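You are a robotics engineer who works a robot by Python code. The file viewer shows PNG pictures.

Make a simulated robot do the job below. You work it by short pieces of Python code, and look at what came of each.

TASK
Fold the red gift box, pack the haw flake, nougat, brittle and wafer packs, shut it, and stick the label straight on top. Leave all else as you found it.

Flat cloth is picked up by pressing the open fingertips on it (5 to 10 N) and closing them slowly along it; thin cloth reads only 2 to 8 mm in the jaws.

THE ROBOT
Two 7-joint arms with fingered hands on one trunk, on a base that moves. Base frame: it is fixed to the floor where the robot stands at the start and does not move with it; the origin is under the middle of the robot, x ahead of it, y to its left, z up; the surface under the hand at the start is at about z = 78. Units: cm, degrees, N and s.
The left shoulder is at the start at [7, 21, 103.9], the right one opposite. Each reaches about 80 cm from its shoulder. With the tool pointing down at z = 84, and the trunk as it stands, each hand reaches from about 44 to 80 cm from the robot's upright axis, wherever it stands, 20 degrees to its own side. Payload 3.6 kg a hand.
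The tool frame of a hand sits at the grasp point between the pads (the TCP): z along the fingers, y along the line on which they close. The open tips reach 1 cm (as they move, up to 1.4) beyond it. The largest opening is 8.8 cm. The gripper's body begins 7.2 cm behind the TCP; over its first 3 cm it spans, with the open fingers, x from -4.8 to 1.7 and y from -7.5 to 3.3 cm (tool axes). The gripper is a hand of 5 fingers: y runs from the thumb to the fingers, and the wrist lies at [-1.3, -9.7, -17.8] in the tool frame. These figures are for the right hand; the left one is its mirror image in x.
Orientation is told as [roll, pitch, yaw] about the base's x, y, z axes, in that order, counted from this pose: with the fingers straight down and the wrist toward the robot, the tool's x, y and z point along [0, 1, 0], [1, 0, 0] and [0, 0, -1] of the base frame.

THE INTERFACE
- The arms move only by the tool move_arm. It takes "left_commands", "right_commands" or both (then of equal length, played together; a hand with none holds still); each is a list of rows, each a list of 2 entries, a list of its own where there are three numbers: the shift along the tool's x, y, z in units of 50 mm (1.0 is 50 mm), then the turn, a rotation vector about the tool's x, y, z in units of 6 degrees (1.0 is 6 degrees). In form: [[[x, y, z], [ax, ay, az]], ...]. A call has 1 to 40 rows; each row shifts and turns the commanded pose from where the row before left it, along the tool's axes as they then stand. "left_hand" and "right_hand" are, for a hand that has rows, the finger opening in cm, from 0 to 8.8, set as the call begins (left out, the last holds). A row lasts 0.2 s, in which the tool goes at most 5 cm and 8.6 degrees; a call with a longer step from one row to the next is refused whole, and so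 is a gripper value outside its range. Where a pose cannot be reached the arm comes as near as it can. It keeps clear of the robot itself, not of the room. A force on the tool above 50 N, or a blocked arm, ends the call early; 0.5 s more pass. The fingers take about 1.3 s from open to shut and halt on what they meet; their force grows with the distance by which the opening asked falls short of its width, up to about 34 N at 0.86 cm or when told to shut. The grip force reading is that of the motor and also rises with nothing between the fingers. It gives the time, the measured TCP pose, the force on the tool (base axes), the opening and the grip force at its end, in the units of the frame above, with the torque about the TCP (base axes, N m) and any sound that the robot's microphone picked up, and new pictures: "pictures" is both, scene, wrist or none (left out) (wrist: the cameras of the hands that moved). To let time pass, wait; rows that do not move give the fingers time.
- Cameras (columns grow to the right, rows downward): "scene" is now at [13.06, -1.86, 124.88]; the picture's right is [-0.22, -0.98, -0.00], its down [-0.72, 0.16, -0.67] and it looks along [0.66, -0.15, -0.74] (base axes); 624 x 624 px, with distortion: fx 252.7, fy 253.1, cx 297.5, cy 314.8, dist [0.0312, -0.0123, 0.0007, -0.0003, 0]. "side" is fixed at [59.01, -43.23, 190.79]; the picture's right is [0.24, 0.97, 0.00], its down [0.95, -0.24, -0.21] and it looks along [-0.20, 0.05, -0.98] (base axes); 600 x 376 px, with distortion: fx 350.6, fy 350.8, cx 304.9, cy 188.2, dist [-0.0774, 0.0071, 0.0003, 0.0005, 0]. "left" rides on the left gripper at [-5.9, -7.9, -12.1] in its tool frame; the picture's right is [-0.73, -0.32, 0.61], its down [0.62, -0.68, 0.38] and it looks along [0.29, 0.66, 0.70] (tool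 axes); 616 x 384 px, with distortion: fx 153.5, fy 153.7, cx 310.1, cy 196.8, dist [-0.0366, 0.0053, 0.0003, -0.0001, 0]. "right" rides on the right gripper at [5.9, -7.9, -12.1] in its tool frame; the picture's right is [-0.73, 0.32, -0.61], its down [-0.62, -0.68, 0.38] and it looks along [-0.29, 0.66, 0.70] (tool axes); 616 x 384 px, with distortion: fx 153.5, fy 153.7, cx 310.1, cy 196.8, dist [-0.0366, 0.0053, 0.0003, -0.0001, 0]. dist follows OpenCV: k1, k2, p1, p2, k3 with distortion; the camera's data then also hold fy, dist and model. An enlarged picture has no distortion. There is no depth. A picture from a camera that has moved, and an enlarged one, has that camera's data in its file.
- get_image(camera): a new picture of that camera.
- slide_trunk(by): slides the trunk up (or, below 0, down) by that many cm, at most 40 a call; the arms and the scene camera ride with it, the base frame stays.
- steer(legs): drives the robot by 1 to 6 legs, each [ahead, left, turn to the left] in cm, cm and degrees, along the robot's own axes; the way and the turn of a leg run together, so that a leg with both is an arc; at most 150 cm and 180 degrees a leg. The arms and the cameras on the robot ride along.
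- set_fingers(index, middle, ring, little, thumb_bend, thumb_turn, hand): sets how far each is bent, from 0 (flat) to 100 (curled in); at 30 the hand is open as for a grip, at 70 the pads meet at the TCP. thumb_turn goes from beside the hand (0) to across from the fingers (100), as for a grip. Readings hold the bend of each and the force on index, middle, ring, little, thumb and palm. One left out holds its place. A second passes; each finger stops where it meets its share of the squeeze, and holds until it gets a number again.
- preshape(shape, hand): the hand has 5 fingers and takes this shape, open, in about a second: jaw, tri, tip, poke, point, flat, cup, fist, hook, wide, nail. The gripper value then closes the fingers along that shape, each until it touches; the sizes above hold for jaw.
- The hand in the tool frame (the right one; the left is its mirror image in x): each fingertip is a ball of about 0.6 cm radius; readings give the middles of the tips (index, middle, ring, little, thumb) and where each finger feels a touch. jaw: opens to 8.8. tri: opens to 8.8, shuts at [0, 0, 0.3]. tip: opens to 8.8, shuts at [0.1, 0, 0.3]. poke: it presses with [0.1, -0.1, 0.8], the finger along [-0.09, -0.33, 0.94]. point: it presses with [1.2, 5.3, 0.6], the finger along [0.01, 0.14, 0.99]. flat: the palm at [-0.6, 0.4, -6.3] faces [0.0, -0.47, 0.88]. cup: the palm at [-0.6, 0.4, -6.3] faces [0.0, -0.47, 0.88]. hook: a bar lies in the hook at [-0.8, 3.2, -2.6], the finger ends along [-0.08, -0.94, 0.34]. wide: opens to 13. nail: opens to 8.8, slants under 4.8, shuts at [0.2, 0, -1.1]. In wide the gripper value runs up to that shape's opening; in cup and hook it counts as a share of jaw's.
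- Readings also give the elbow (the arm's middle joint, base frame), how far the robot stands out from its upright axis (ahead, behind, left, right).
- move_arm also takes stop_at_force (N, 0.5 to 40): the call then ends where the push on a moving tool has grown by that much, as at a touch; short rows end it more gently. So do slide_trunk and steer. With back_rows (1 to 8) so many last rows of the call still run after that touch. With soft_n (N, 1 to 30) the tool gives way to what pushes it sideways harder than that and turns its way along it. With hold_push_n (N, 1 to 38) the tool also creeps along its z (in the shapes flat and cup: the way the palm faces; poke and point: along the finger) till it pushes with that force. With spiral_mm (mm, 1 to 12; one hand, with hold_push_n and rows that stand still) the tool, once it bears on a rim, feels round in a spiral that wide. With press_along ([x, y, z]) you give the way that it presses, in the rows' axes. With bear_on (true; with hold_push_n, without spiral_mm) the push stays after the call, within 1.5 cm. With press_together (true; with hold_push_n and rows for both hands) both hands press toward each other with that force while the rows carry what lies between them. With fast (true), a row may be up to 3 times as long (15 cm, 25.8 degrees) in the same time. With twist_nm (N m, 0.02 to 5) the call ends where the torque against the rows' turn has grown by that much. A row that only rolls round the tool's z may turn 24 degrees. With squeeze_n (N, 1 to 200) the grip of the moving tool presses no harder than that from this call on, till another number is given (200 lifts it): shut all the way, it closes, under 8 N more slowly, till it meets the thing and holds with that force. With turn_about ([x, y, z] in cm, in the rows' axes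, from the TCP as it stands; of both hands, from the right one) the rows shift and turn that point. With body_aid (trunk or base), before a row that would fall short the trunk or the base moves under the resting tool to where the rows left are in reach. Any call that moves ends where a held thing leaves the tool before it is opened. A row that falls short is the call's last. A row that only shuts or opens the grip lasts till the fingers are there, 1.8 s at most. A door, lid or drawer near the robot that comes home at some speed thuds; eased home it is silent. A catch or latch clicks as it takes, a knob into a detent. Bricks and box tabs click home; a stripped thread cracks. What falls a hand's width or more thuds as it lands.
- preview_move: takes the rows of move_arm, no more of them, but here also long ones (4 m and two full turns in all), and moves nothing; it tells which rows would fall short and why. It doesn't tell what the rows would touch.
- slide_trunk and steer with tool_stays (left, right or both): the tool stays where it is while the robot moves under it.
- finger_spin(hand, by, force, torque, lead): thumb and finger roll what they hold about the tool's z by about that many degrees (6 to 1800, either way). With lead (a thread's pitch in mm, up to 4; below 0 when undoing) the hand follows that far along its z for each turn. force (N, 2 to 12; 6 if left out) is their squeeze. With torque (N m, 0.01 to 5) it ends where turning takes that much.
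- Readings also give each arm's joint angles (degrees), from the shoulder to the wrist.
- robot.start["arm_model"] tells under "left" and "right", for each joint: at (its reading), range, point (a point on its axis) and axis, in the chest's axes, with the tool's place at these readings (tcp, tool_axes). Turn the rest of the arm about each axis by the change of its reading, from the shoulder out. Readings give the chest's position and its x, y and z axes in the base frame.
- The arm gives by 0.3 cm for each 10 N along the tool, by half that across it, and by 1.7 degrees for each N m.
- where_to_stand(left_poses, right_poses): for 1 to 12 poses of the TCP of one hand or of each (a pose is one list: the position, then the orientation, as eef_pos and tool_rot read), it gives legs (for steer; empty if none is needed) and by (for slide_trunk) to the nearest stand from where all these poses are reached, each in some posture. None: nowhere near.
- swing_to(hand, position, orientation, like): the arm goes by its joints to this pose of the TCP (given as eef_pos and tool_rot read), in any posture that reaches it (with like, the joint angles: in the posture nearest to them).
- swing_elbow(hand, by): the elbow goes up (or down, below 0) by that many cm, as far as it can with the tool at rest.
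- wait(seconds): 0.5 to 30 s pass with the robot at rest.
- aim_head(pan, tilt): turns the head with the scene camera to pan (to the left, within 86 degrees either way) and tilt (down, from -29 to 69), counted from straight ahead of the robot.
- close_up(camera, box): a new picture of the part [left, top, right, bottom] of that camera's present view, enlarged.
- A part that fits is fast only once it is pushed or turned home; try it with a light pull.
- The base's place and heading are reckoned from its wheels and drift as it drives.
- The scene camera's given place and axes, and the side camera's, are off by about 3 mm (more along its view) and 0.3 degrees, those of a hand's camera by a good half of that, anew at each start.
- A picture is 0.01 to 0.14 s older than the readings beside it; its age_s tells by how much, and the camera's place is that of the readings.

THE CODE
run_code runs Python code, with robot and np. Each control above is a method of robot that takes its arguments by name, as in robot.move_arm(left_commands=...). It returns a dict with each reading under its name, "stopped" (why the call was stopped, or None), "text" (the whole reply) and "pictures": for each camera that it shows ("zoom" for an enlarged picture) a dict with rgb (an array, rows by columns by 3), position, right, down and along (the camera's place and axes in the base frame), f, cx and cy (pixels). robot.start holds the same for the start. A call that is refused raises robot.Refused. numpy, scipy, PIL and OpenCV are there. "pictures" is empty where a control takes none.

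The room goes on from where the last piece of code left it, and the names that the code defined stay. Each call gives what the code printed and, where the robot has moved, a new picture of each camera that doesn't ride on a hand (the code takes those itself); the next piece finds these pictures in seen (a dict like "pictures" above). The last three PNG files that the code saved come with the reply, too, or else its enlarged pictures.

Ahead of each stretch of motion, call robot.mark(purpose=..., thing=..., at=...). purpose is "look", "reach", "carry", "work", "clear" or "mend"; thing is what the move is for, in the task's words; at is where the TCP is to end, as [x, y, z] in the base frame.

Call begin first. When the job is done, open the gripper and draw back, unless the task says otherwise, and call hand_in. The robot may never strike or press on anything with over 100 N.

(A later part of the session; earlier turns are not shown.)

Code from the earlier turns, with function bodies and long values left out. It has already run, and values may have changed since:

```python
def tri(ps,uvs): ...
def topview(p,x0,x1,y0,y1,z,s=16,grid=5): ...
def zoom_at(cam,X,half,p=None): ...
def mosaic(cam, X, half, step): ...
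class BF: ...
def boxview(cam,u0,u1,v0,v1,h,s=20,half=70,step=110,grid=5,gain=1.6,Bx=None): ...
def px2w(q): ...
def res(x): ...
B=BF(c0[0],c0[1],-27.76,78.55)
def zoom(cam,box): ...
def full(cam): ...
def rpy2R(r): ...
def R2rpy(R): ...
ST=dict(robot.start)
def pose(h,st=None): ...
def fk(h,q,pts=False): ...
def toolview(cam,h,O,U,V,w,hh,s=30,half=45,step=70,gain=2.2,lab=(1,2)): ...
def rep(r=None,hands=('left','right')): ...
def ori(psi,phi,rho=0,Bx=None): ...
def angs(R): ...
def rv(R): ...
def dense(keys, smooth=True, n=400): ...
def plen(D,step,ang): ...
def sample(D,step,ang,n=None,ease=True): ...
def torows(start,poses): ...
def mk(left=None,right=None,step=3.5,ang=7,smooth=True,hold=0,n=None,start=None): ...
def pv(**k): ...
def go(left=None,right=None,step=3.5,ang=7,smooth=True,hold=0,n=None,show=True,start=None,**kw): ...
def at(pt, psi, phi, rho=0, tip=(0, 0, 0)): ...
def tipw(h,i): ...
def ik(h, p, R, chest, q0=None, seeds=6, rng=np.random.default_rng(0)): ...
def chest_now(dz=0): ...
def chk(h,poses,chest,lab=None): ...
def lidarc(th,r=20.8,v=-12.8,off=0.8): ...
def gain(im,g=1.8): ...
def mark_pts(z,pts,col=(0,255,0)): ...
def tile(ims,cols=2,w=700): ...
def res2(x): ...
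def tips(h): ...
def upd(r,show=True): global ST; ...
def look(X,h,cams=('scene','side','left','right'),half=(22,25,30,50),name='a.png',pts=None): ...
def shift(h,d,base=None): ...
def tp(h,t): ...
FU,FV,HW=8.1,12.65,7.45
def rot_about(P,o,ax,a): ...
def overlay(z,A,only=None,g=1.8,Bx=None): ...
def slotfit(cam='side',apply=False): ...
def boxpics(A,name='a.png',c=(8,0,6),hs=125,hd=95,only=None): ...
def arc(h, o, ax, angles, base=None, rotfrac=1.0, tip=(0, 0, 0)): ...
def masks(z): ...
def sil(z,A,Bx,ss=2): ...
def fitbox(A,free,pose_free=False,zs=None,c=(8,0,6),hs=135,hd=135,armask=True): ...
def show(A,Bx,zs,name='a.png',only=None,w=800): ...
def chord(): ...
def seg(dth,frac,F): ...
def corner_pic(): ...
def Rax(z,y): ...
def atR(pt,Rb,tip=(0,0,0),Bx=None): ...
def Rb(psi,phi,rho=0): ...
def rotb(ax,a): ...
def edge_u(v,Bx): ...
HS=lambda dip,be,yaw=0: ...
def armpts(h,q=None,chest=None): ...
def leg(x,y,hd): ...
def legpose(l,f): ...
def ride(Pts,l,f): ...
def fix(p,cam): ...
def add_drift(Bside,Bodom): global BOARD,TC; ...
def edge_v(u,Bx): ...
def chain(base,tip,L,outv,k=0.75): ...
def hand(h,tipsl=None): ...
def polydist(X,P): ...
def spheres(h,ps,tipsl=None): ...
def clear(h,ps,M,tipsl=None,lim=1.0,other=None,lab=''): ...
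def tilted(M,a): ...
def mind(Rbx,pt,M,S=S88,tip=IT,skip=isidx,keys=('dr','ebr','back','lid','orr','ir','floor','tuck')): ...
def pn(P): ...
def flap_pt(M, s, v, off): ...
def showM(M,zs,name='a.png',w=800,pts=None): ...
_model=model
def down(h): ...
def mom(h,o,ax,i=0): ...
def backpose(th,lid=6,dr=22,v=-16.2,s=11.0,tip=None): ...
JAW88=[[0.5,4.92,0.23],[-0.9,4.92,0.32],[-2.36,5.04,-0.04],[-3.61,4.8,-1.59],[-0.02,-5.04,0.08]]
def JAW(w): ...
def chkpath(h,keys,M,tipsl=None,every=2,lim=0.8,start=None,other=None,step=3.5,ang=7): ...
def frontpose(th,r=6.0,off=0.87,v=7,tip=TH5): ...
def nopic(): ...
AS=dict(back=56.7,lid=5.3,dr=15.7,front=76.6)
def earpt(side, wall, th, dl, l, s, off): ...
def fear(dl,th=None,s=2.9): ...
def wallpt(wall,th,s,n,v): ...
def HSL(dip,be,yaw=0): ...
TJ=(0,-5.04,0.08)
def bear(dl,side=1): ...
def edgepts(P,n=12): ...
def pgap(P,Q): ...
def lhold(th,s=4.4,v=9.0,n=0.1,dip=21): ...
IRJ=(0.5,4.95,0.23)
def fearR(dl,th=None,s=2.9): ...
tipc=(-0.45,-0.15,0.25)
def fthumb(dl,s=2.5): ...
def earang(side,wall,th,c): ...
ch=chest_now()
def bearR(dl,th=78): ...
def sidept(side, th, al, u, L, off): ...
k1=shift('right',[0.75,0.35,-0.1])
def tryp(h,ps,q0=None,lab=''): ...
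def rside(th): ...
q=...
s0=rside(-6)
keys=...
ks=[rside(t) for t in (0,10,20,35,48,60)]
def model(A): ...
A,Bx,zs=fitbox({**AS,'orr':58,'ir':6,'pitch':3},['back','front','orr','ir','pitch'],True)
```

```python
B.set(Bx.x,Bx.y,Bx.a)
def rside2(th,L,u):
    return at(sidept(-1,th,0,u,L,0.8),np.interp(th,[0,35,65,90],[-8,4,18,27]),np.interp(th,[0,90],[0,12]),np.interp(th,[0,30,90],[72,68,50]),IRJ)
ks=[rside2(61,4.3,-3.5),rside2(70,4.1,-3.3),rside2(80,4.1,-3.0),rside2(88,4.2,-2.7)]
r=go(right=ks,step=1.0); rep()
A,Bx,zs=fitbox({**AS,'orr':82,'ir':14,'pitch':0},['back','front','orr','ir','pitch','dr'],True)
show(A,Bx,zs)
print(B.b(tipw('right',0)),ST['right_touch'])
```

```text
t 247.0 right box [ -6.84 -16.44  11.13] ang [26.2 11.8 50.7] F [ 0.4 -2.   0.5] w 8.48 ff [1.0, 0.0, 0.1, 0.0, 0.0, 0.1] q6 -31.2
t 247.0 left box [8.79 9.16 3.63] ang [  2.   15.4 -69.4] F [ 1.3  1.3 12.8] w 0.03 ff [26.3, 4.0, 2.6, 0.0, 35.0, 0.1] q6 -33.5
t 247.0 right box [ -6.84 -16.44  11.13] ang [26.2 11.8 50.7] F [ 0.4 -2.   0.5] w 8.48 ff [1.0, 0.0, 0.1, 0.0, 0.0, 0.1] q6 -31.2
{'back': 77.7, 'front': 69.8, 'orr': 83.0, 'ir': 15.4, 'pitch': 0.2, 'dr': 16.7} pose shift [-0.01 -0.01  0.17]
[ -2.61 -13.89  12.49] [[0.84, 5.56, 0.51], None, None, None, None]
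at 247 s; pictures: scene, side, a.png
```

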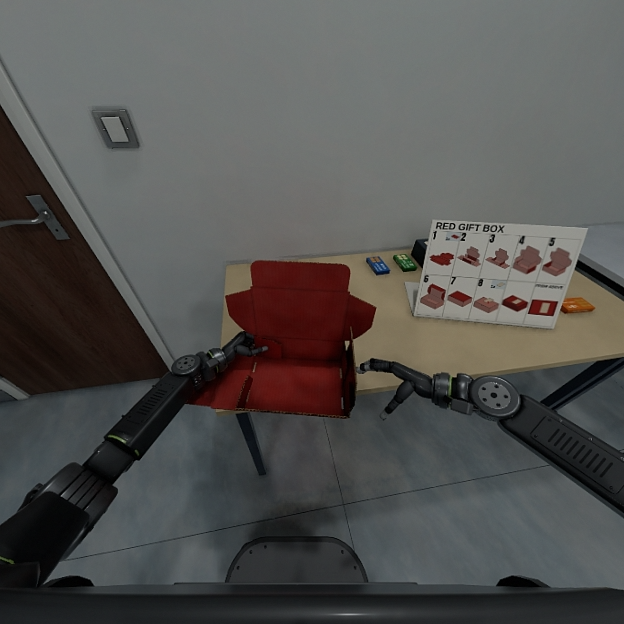

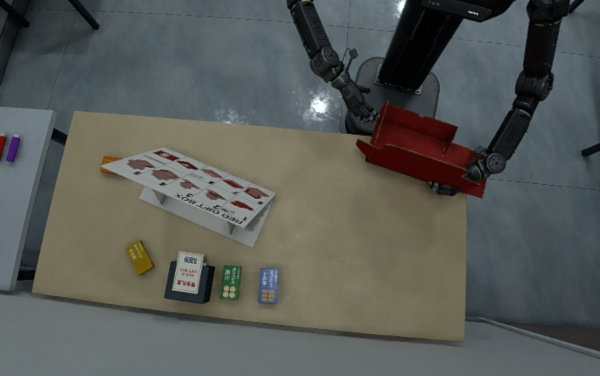

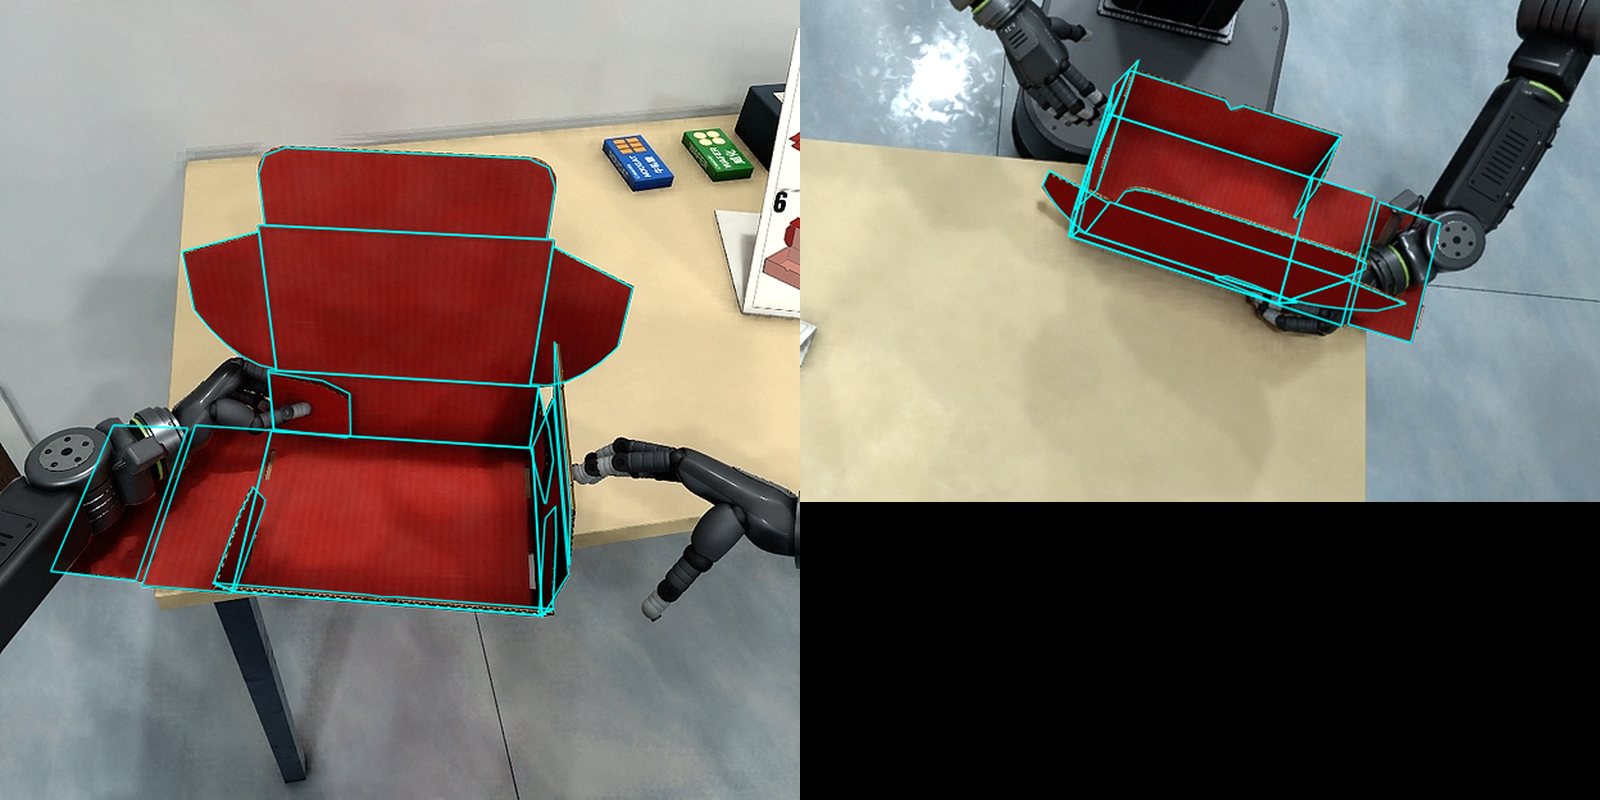

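```python
B.set(Bx.x,Bx.y,Bx.a); AS.update(orr=83,ir=15,front=69.5,dr=17)
for bw in (84,85,86,87):
    print(bw,[round(min(pgap(model({**AS,'orr':o,'ir':i})['ir'],model({**AS,'back':bw})[k]) for k in('dr','lid')),2) for o,i in ((83,15),(90,20),(90,40),(90,60))])
print(tp('left',tipc))
ks=arc('left',[FU,0,-0.1],[0,-1,0],[3.5,7],rotfrac=0.3,tip=tipc)
robot.mark(purpose='work',thing='back wall of the red gift box',at=list(ks[-1][0]))
r=go(left=ks,step=0.3,hold=2); rep()
A,Bx,zs=fitbox({**AS,'back':84},['back','lid','front','orr','ir','dr'],True)
show(A,Bx,zs)
```

```text
84 [np.float64(0.48), np.float64(0.76), np.float64(0.79), np.float64(0.82)]
85 [np.float64(0.34), np.float64(0.62), np.float64(0.65), np.float64(0.68)]
86 [np.float64(0.2), np.float64(0.48), np.float64(0.52), np.float64(0.55)]
87 [np.float64(0.05), np.float64(0.35), np.float64(0.38), np.float64(0.41)]
[8.6  8.74 3.91]
t 248.5 left box [8.45 9.12 3.69] ang [  1.6  17.9 -69.6] F [ 2.   0.8 10.3] w 0.04 ff [25.1, 4.5, 4.2, 0.0, 32.4, 0.1] q6 -34.8
t 248.5 left box [8.45 9.12 3.69] ang [  1.6  17.9 -69.6] F [ 2.   0.8 10.3] w 0.04 ff [25.1, 4.5, 4.2, 0.0, 32.4, 0.1] q6 -34.8
t 248.5 right box [ -6.87 -16.43  11.11] ang [26.2 11.8 50.8] F [ 0.7 -0.7 -0.4] w 8.41 ff [0.9, 0.1, 0.0, 0.0, 0.1, 0.0] q6 -31.3
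{'back': 82.6, 'lid': 4.9, 'front': 69.4, 'orr': 83.6, 'ir': 14.8, 'dr': 16.9} pose shift [-0.08 -0.12  0.65]
at 249 s; pictures: scene, side, a.png
```

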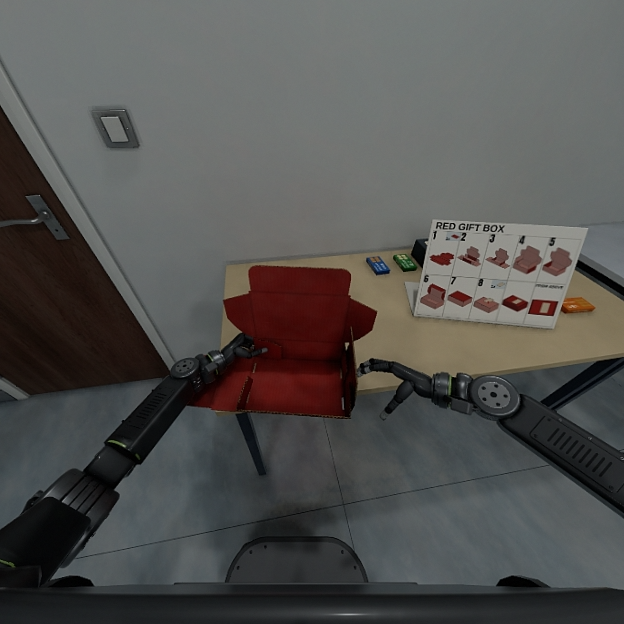

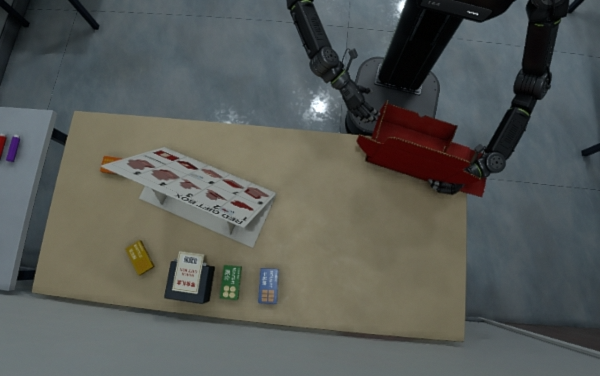

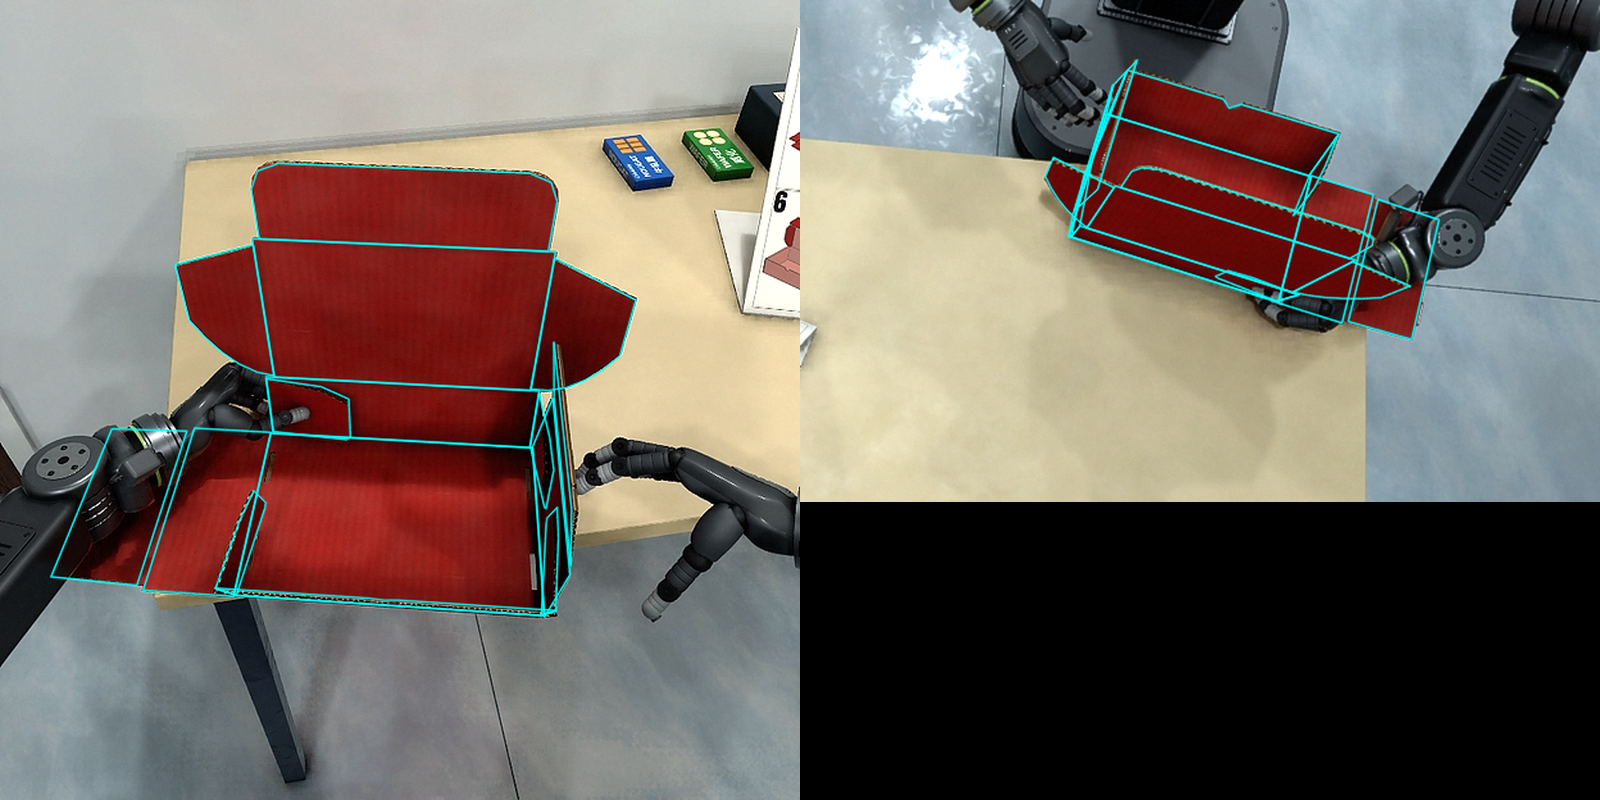

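```python
B.set((B.x+Bx.x)/2,(B.y+Bx.y)/2,(B.a+Bx.a)/2); AS.update(lid=5)
ks=arc('left',[FU,0,-0.1],[0,-1,0],[3.8],rotfrac=0.3,tip=tipc); ks=[(ks[0][0]+[0,0,-0.2],ks[0][1])]
def rin(al,th=90,L=None,u=None):
    L=L or np.interp(al,[15,45,70,95],[4.5,5.2,5.7,5.7]); u=np.interp(al,[15,55,75,95],[-2.8,-3.4,-1.0,-0.9]) if u is None else u
    return at(sidept(-1,th,al,u,L,0.8),np.interp(al,[0,45,70],[27,26,24]),np.interp(al,[10,55,70,95],[12,27,29,18]),np.interp(al,[10,45,70,95],[50,32,15,-3]),IRJ)
q=ST['right_joint angles']
for al,fr in ((20,69.5),(32,69.5),(45,69.5),(55,69.5),(65,76),(75,87),(85,88),(95,88)):
    ps=rin(al); q,e,m=ik('right',*ps,ch,q)
    clear('right',ps,model({**AS,'orr':90,'ir':al,'back':86,'front':fr,'efr':90,'ebr':90}),JAW88,lab='%d thumb %s e%.2f m%.0f'%(al,B.b(ps[0]+ps[1]@np.array(TJ)).round(1),e,m),lim=1.2)
kr=[rin(20),rin(32),rin(45)]
robot.mark(purpose='work',thing='right inner wall of the red gift box',at=list(kr[-1][0]))
r=go(left=ks,right=[shift('right',[0,0.6,0.1])],n=2)
r=go(right=kr,step=0.9,ang=4); rep()
A,Bx,zs=fitbox({**AS,'back':86,'orr':90,'ir':45},['back','front','orr','ir'],True)
show(A,Bx,zs)
```

```text
20 thumb [-11.2 -16.4   9.8] e0.00 m22 index3-ir -0.0, middle3-ir 0.3, index2-ir 0.9, ring3-ir 1.0
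32 thumb [-11.2 -15.1   9.2] e0.00 m18 index3-ir -0.1, middle3-ir 0.1, ring3-ir 0.8, index2-ir 0.9, middle2-ir 1.2
45 thumb [-11.2 -13.7   8.2] e0.00 m14 index3-ir -0.1, middle3-ir 0.0, ring3-ir 0.5, index2-ir 1.0, thumb3-front 1.0, middle2-ir 1.1, thumb3-efr 1.2
55 thumb [-11.2 -12.6   7.2] e0.00 m11 thumb3-front -0.2, index3-ir -0.1, thumb3-efr -0.1, middle3-ir -0.0, ring3-ir 0.5, index2-ir 1.0, middle2-ir 1.1
65 thumb [-10.  -11.7   6.3] e0.00 m11 thumb3-front -0.7, thumb3-efr -0.4, index3-ir -0.1, thumb2-front -0.1, middle3-ir -0.1, thumb2-efr 0.1, ring3-ir 0.4, index2-ir 0.9, middle2-ir 1.0
75 thumb [ -9.  -11.1   5.8] e0.00 m11 thumb3-front -0.3, thumb2-front -0.3, middle3-ir -0.1, index3-ir -0.1, thumb2-efr 0.1, thumb3-efr 0.2, ring3-ir 0.3, thumb2-ir 0.4, thumb2-or 0.5
85 thumb [ -9.2 -10.8   5.5] e0.00 m10 middle3-ir -0.2, index3-ir -0.1, thumb3-front 0.1, thumb2-front 0.1, ring3-ir 0.2, thumb2-ir 0.6, thumb2-efr 0.7, thumb3-efr 0.7, middle2-ir 0.9
95 thumb [ -9.4 -10.8   5.3] e0.00 m10 middle3-ir -0.3, index3-ir -0.1, ring3-ir 0.1, thumb2-front 0.3, thumb3-front 0.3, thumb2-ir 0.8, middle2-ir 0.8, index2-ir 0.9, thumb2-efr 1.1
t 249.6 left box [8.38 9.16 3.77] ang [  1.8  18.9 -69.4] F [ 5.   1.8 13.5] w 0.05 ff [24.8, 4.5, 8.4, 0.1, 33.7, 0.0] q6 -34.6
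t 249.6 right box [ -6.97 -15.74  11.31] ang [25.9 11.8 50.8] F [ 0.5 -0.8  0.2] w 8.41 ff [1.0, 0.0, 0.0, 0.0, 0.0, 0.0] q6 -30.6
t 251.7 right box [ -6.92 -11.64  10.27] ang [25.5 23.8 31.9] F [-0.9 -2.3  1.3] w 8.38 ff [2.7, 0.0, 0.0, 0.1, 0.1, 0.1] q6 -23.7
t 251.7 left box [8.33 9.16 3.77] ang [  1.7  19.  -69.4] F [ 1.7  1.7 13.8] w 0.05 ff [24.4, 4.1, 8.5, 0.0, 36.6, 0.0] q6 -34.9
t 251.7 right box [ -6.92 -11.64  10.27] ang [25.5 23.8 31.9] F [-0.9 -2.3  1.3] w 8.38 ff [2.7, 0.0, 0.0, 0.1, 0.1, 0.1] q6 -23.7
{'back': 84.5, 'front': 68.2, 'orr': 91.5, 'ir': 49.6} pose shift [-0.29  0.08 -0.77]
at 252 s; pictures: scene, side, a.png
```

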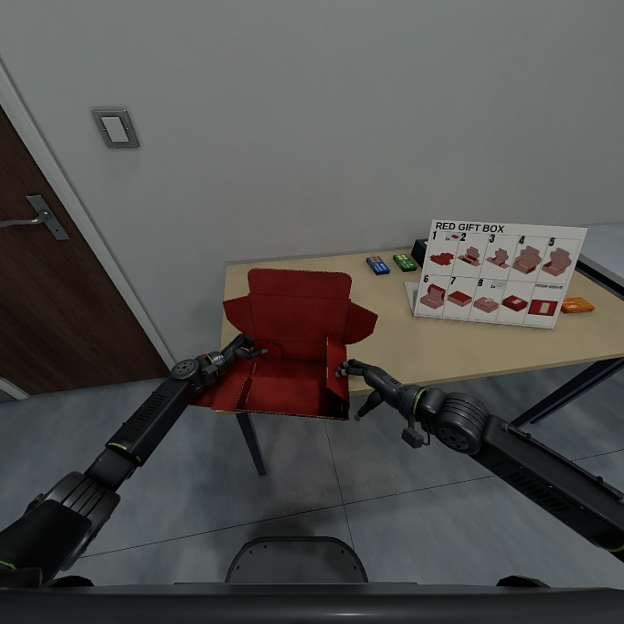

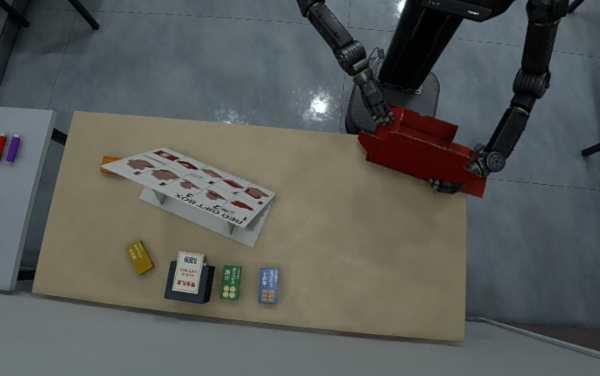

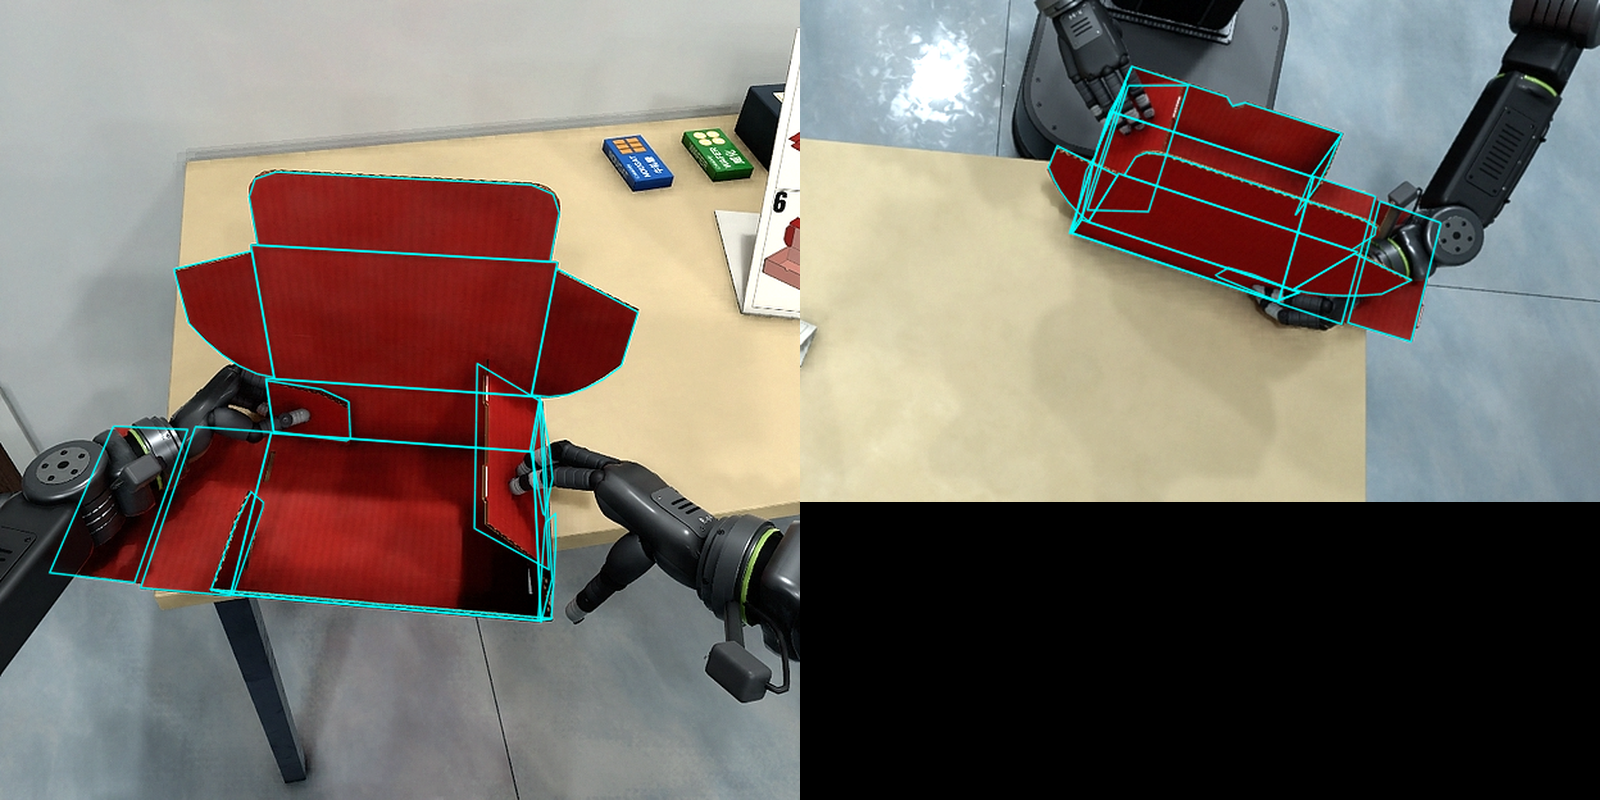

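```python
X=Bx.w([-6,-11,6])
z1=zoom_at('scene',X,32); z2=zoom_at('side',X,36); z3=full('right'); z4=zoom_at('left',X,70)
tile([gain(z['rgb']) if True else z['rgb'] for z in (z1,z2,z3,z4)],w=800).save('a.png')
A2={**A,'ir':42,'efr':92,'ebr':92}
tile([overlay(z,A2,['front','efr','or','ir','ebr','back'],Bx=Bx) for z in (z1,z2,z3,z4)],w=800).save('b.png')
print(Bx.b(tipw('right',0)),Bx.b(tipw('right',4)))
```

```text
[-3.35 -9.5  11.83] [-10.55 -13.75   8.14]
at 252 s; pictures: a.png, b.png
```

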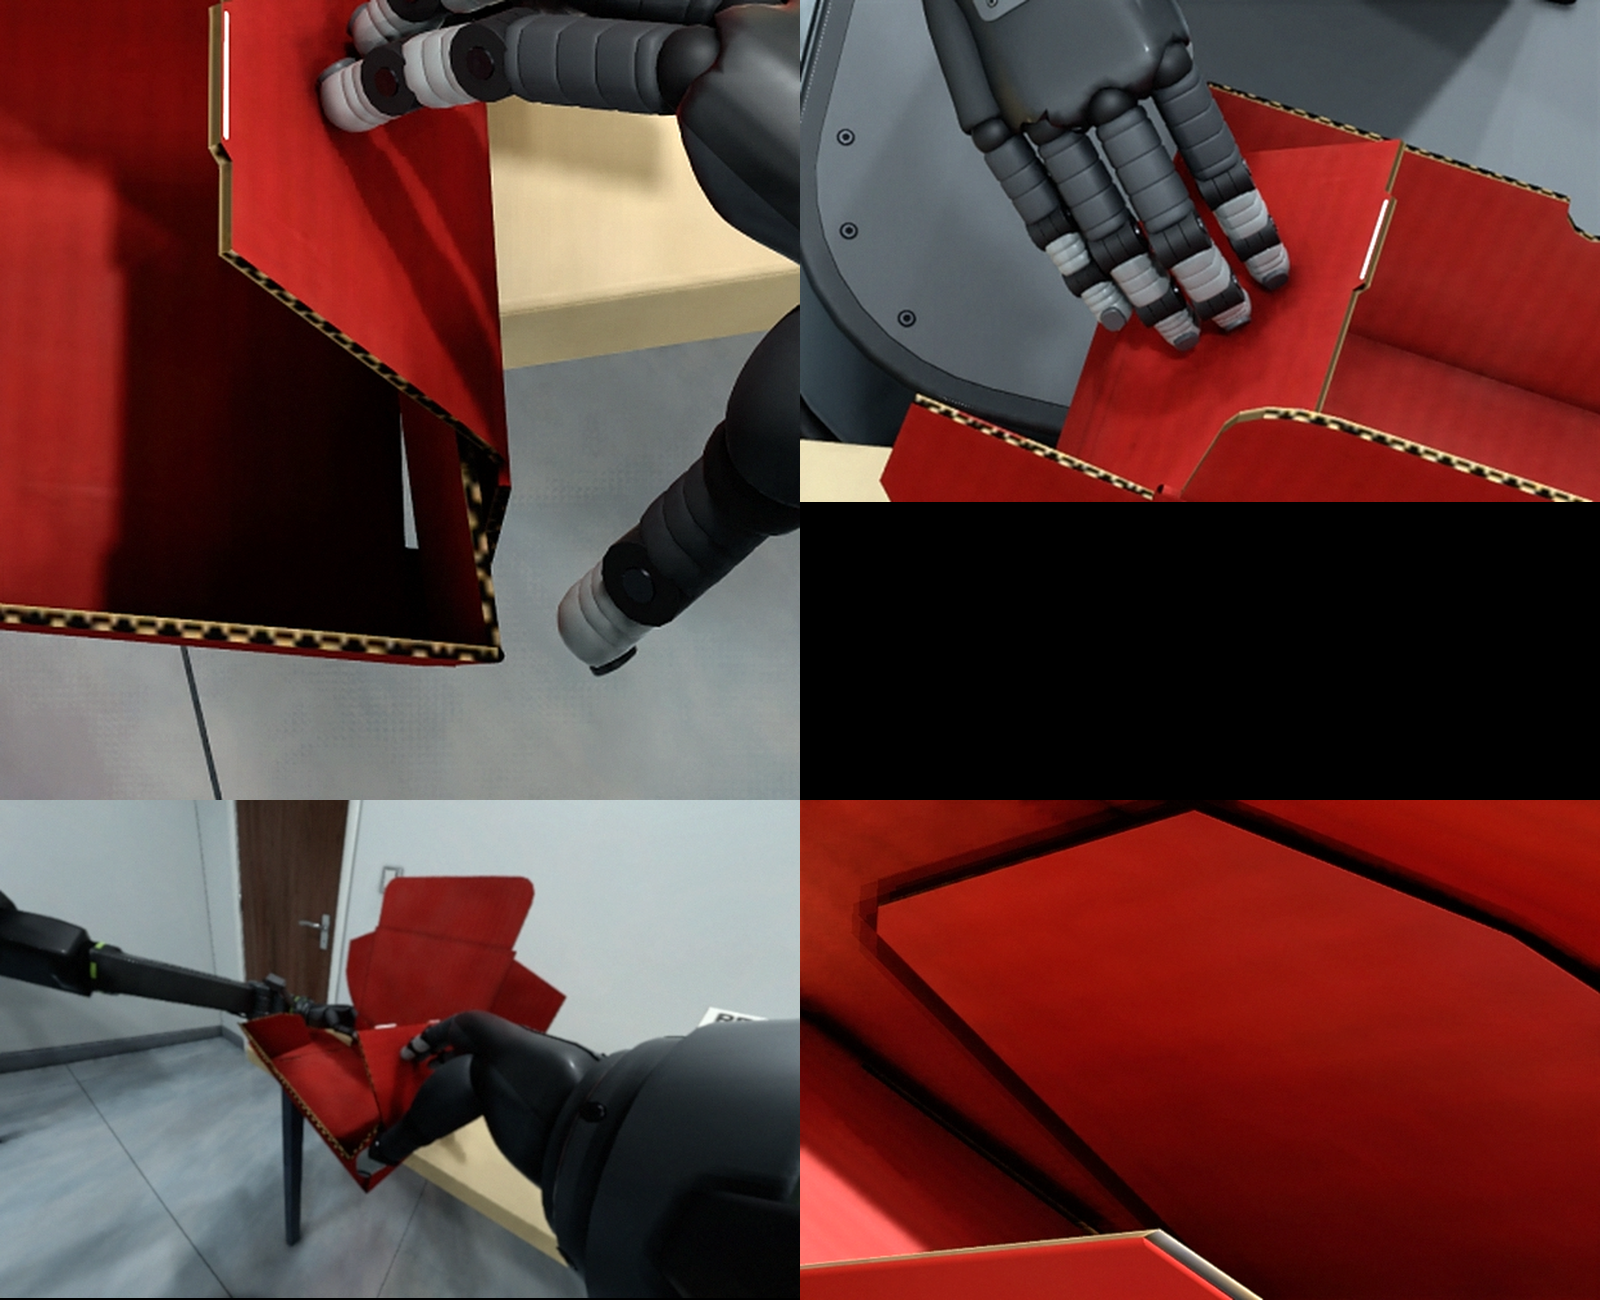

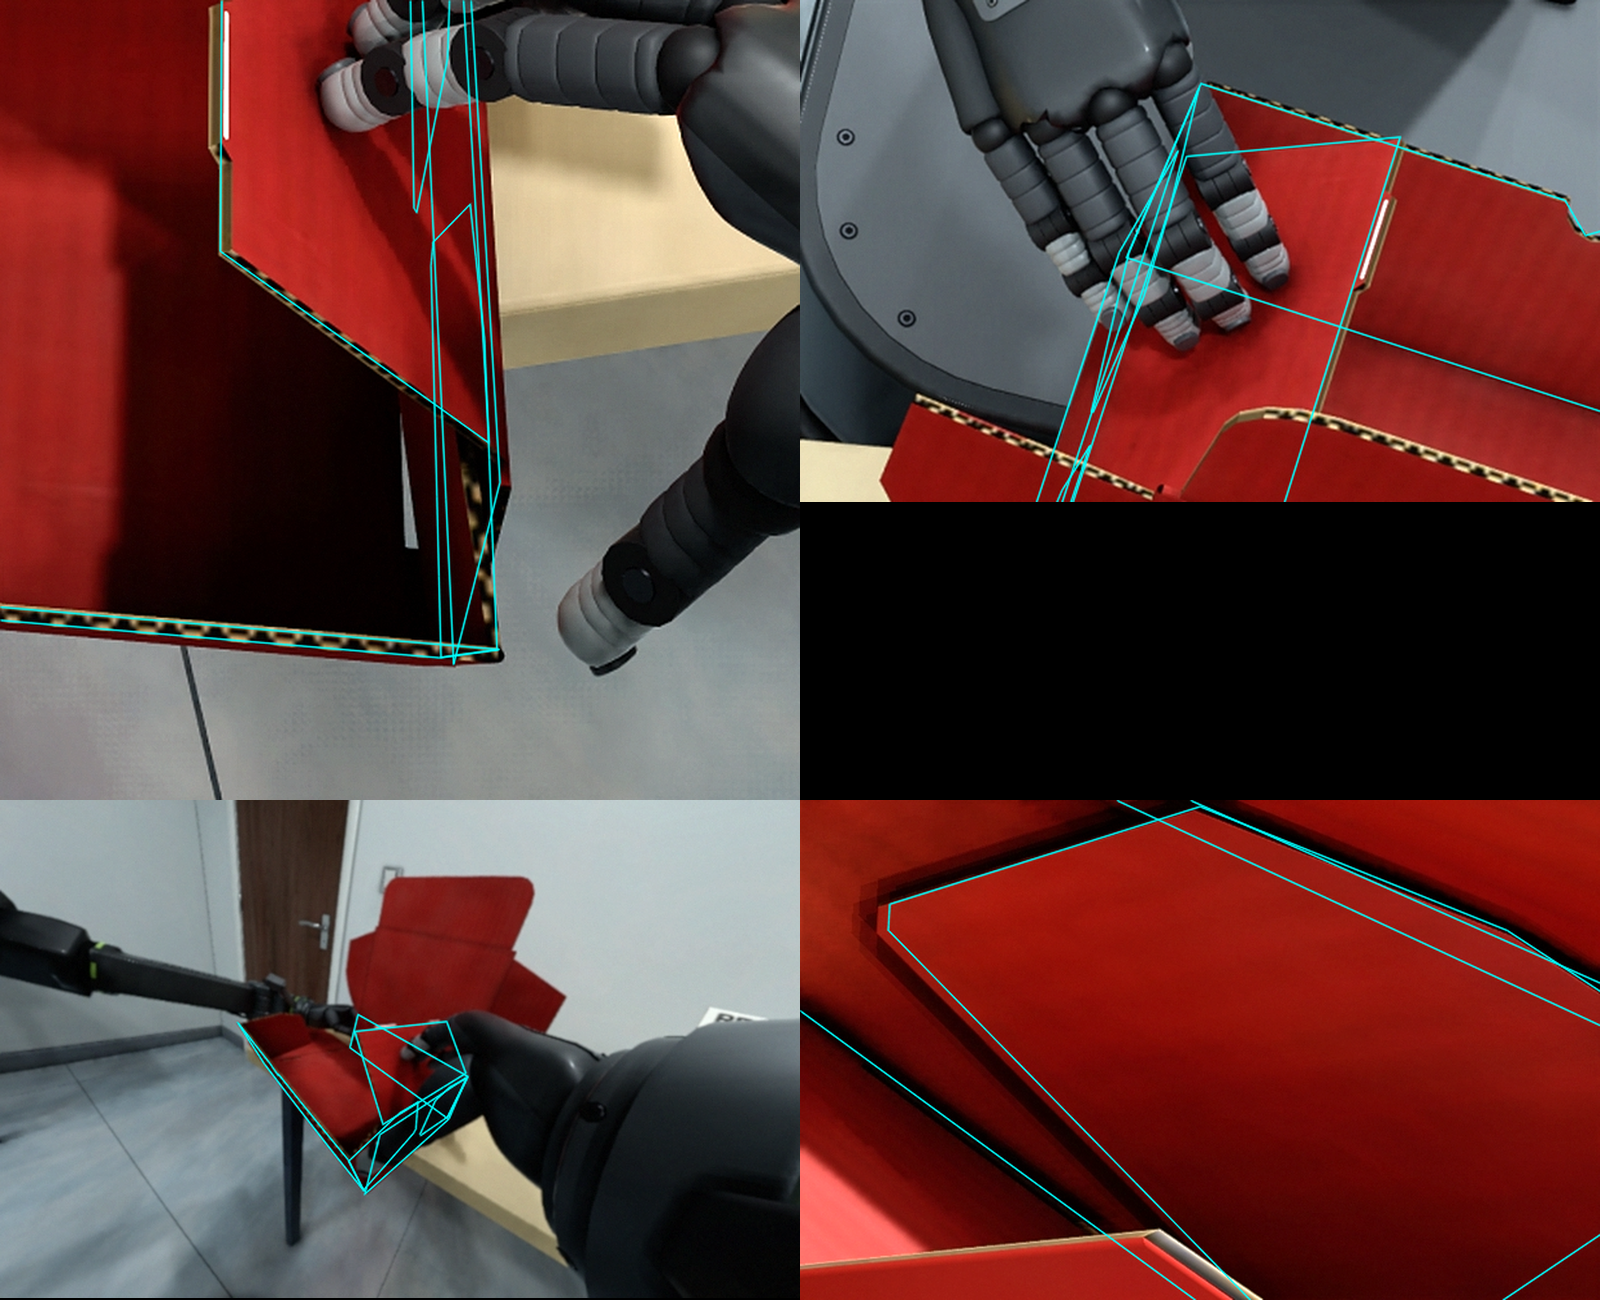

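```python
B.set(Bx.x,Bx.y,Bx.a); AS.update(back=84.5,front=68,orr=91,ir=43)
def rk(al,L,u,psi,phi,rho,th=90.5): return at(sidept(-1,th,al,u,L,0.8),psi,phi,rho,IRJ)
K=[(rk(48,5.4,-4.3,24,28,29),48,68),(rk(56,5.7,-4.3,21,32,24),56,68),(rk(61,5.7,-2.8,21,32,21),61,76),(rk(66,5.7,-1.5,21,31,17),66,86),(rk(76,5.7,-1.1,22,27,11),76,87)]
q=ST['right_joint angles']
for ps,al,fr in K:
    q,e,m=ik('right',*ps,ch,q)
    clear('right',ps,model({**AS,'orr':90.5,'ir':al,'front':fr,'efr':95,'ebr':90}),JAW88,lab='%d thumb %s e%.2f m%.0f'%(al,B.b(ps[0]+ps[1]@np.array(TJ)).round(1),e,m),lim=1.0)
pv(right=[k[0] for k in K],step=0.9,ang=4)
nopic()
```

```text
48 thumb [-12.1 -12.8   7.4] e0.00 m10 index3-ir -0.1, middle3-ir 0.0, thumb3-front 0.6, ring3-ir 0.6, thumb3-efr 0.7, index2-ir 1.0
56 thumb [-12.  -11.5   6.5] e0.00 m8 index3-ir -0.1, middle3-ir -0.0, thumb3-front 0.3, ring3-ir 0.6, thumb3-efr 0.6, thumb2-front 0.8, index2-ir 0.9
61 thumb [-10.5 -11.1   6.1] e0.00 m10 index3-ir -0.1, thumb3-front -0.1, middle3-ir -0.0, thumb2-front 0.1, thumb3-efr 0.2, thumb2-efr 0.3, ring3-ir 0.5, index2-ir 0.9
66 thumb [ -9.3 -10.9   5.9] e0.00 m10 index3-ir -0.1, middle3-ir -0.1, thumb3-front -0.1, thumb2-front 0.0, thumb2-efr 0.3, thumb3-efr 0.4, ring3-ir 0.5, thumb2-or 0.7, thumb3-or 0.8
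76 thumb [ -9.2 -10.6   5.6] e0.00 m10 middle3-ir -0.2, index3-ir -0.1, thumb3-front -0.1, thumb2-front -0.0, ring3-ir 0.3, thumb2-efr 0.6, thumb3-efr 0.6, thumb2-ir 0.7, thumb2-or 0.9
every row is in reach
right fingertips at the last pose, as now bent (base frame): [[26.0, -5.5, 87.7], [26.5, -7.0, 87.9], [26.3, -8.4, 87.9], [25.2, -9.8, 89.0], [17.8, -4.5, 83.7]]
at 252 s; pictures: scene, side, a.png
```

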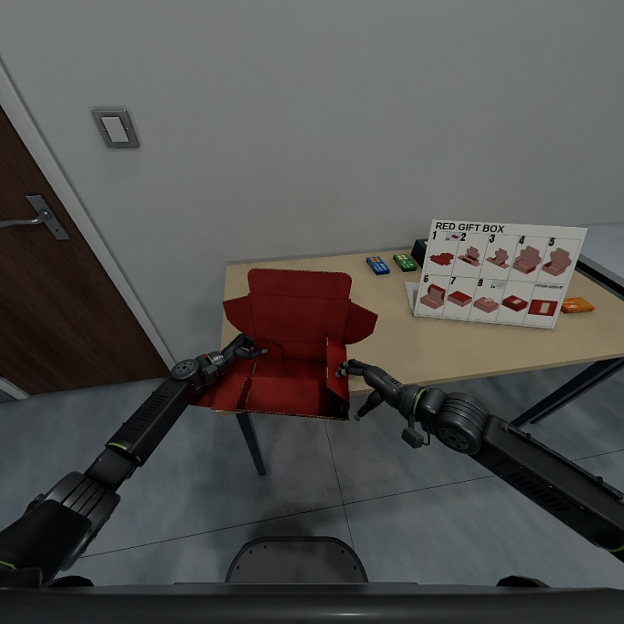

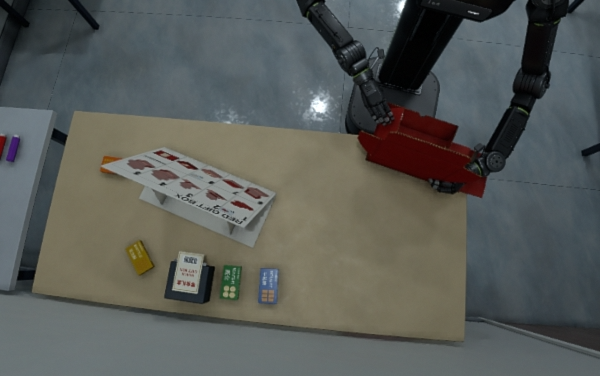

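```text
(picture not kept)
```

```python
robot.mark(purpose='work',thing='right inner wall of the red gift box',at=list(K[-1][0][0]))
r=go(right=[k[0] for k in K],step=0.8,ang=4); rep()
A,Bx,zs=fitbox({**AS,'front':86,'ir':74},['back','front'],True)
X=Bx.w([-4,-9,6])
z1=zoom_at('scene',X,45); z2=zoom_at('side',X,45); z3=full('right'); z4=zoom_at('left',X,100)
tile([gain(z['rgb']) for z in (z1,z2,z3,z4)],w=800).save('a.png')
tile([overlay(z,{**A,'efr':91,'ebr':91},['front','efr','or','ir','ebr','back'],Bx=Bx) for z in (z1,z2,z3,z4)],w=800).save('b.png')
print(Bx.b(tipw('right',0)),Bx.b(tipw('right',4)))
```

```text
t 254.7 right box [-5.12 -9.09  7.91] ang [22.5 27.  10.9] F [-1.4 -0.9  2.3] w 7.94 ff [2.0, 0.1, 0.1, 0.0, 0.8, 0.0] q6 -47.9
t 254.7 left box [8.54 9.21 3.76] ang [  2.7  19.  -69.4] F [ 4.6 -0.2 13.2] w 0.04 ff [23.2, 4.9, 9.4, 0.0, 34.7, 0.0] q6 -34.8
t 254.7 right box [-5.12 -9.09  7.91] ang [22.5 27.  10.9] F [-1.4 -0.9  2.3] w 7.94 ff [2.0, 0.1, 0.1, 0.0, 0.8, 0.0] q6 -47.9
{'back': 83.5, 'front': 84.3} pose shift [ 0.09 -0.06  0.56]
[-1.93 -7.09  9.51] [ -9.47 -10.6    5.56]
at 255 s; pictures: scene, side, a.png, b.png
```

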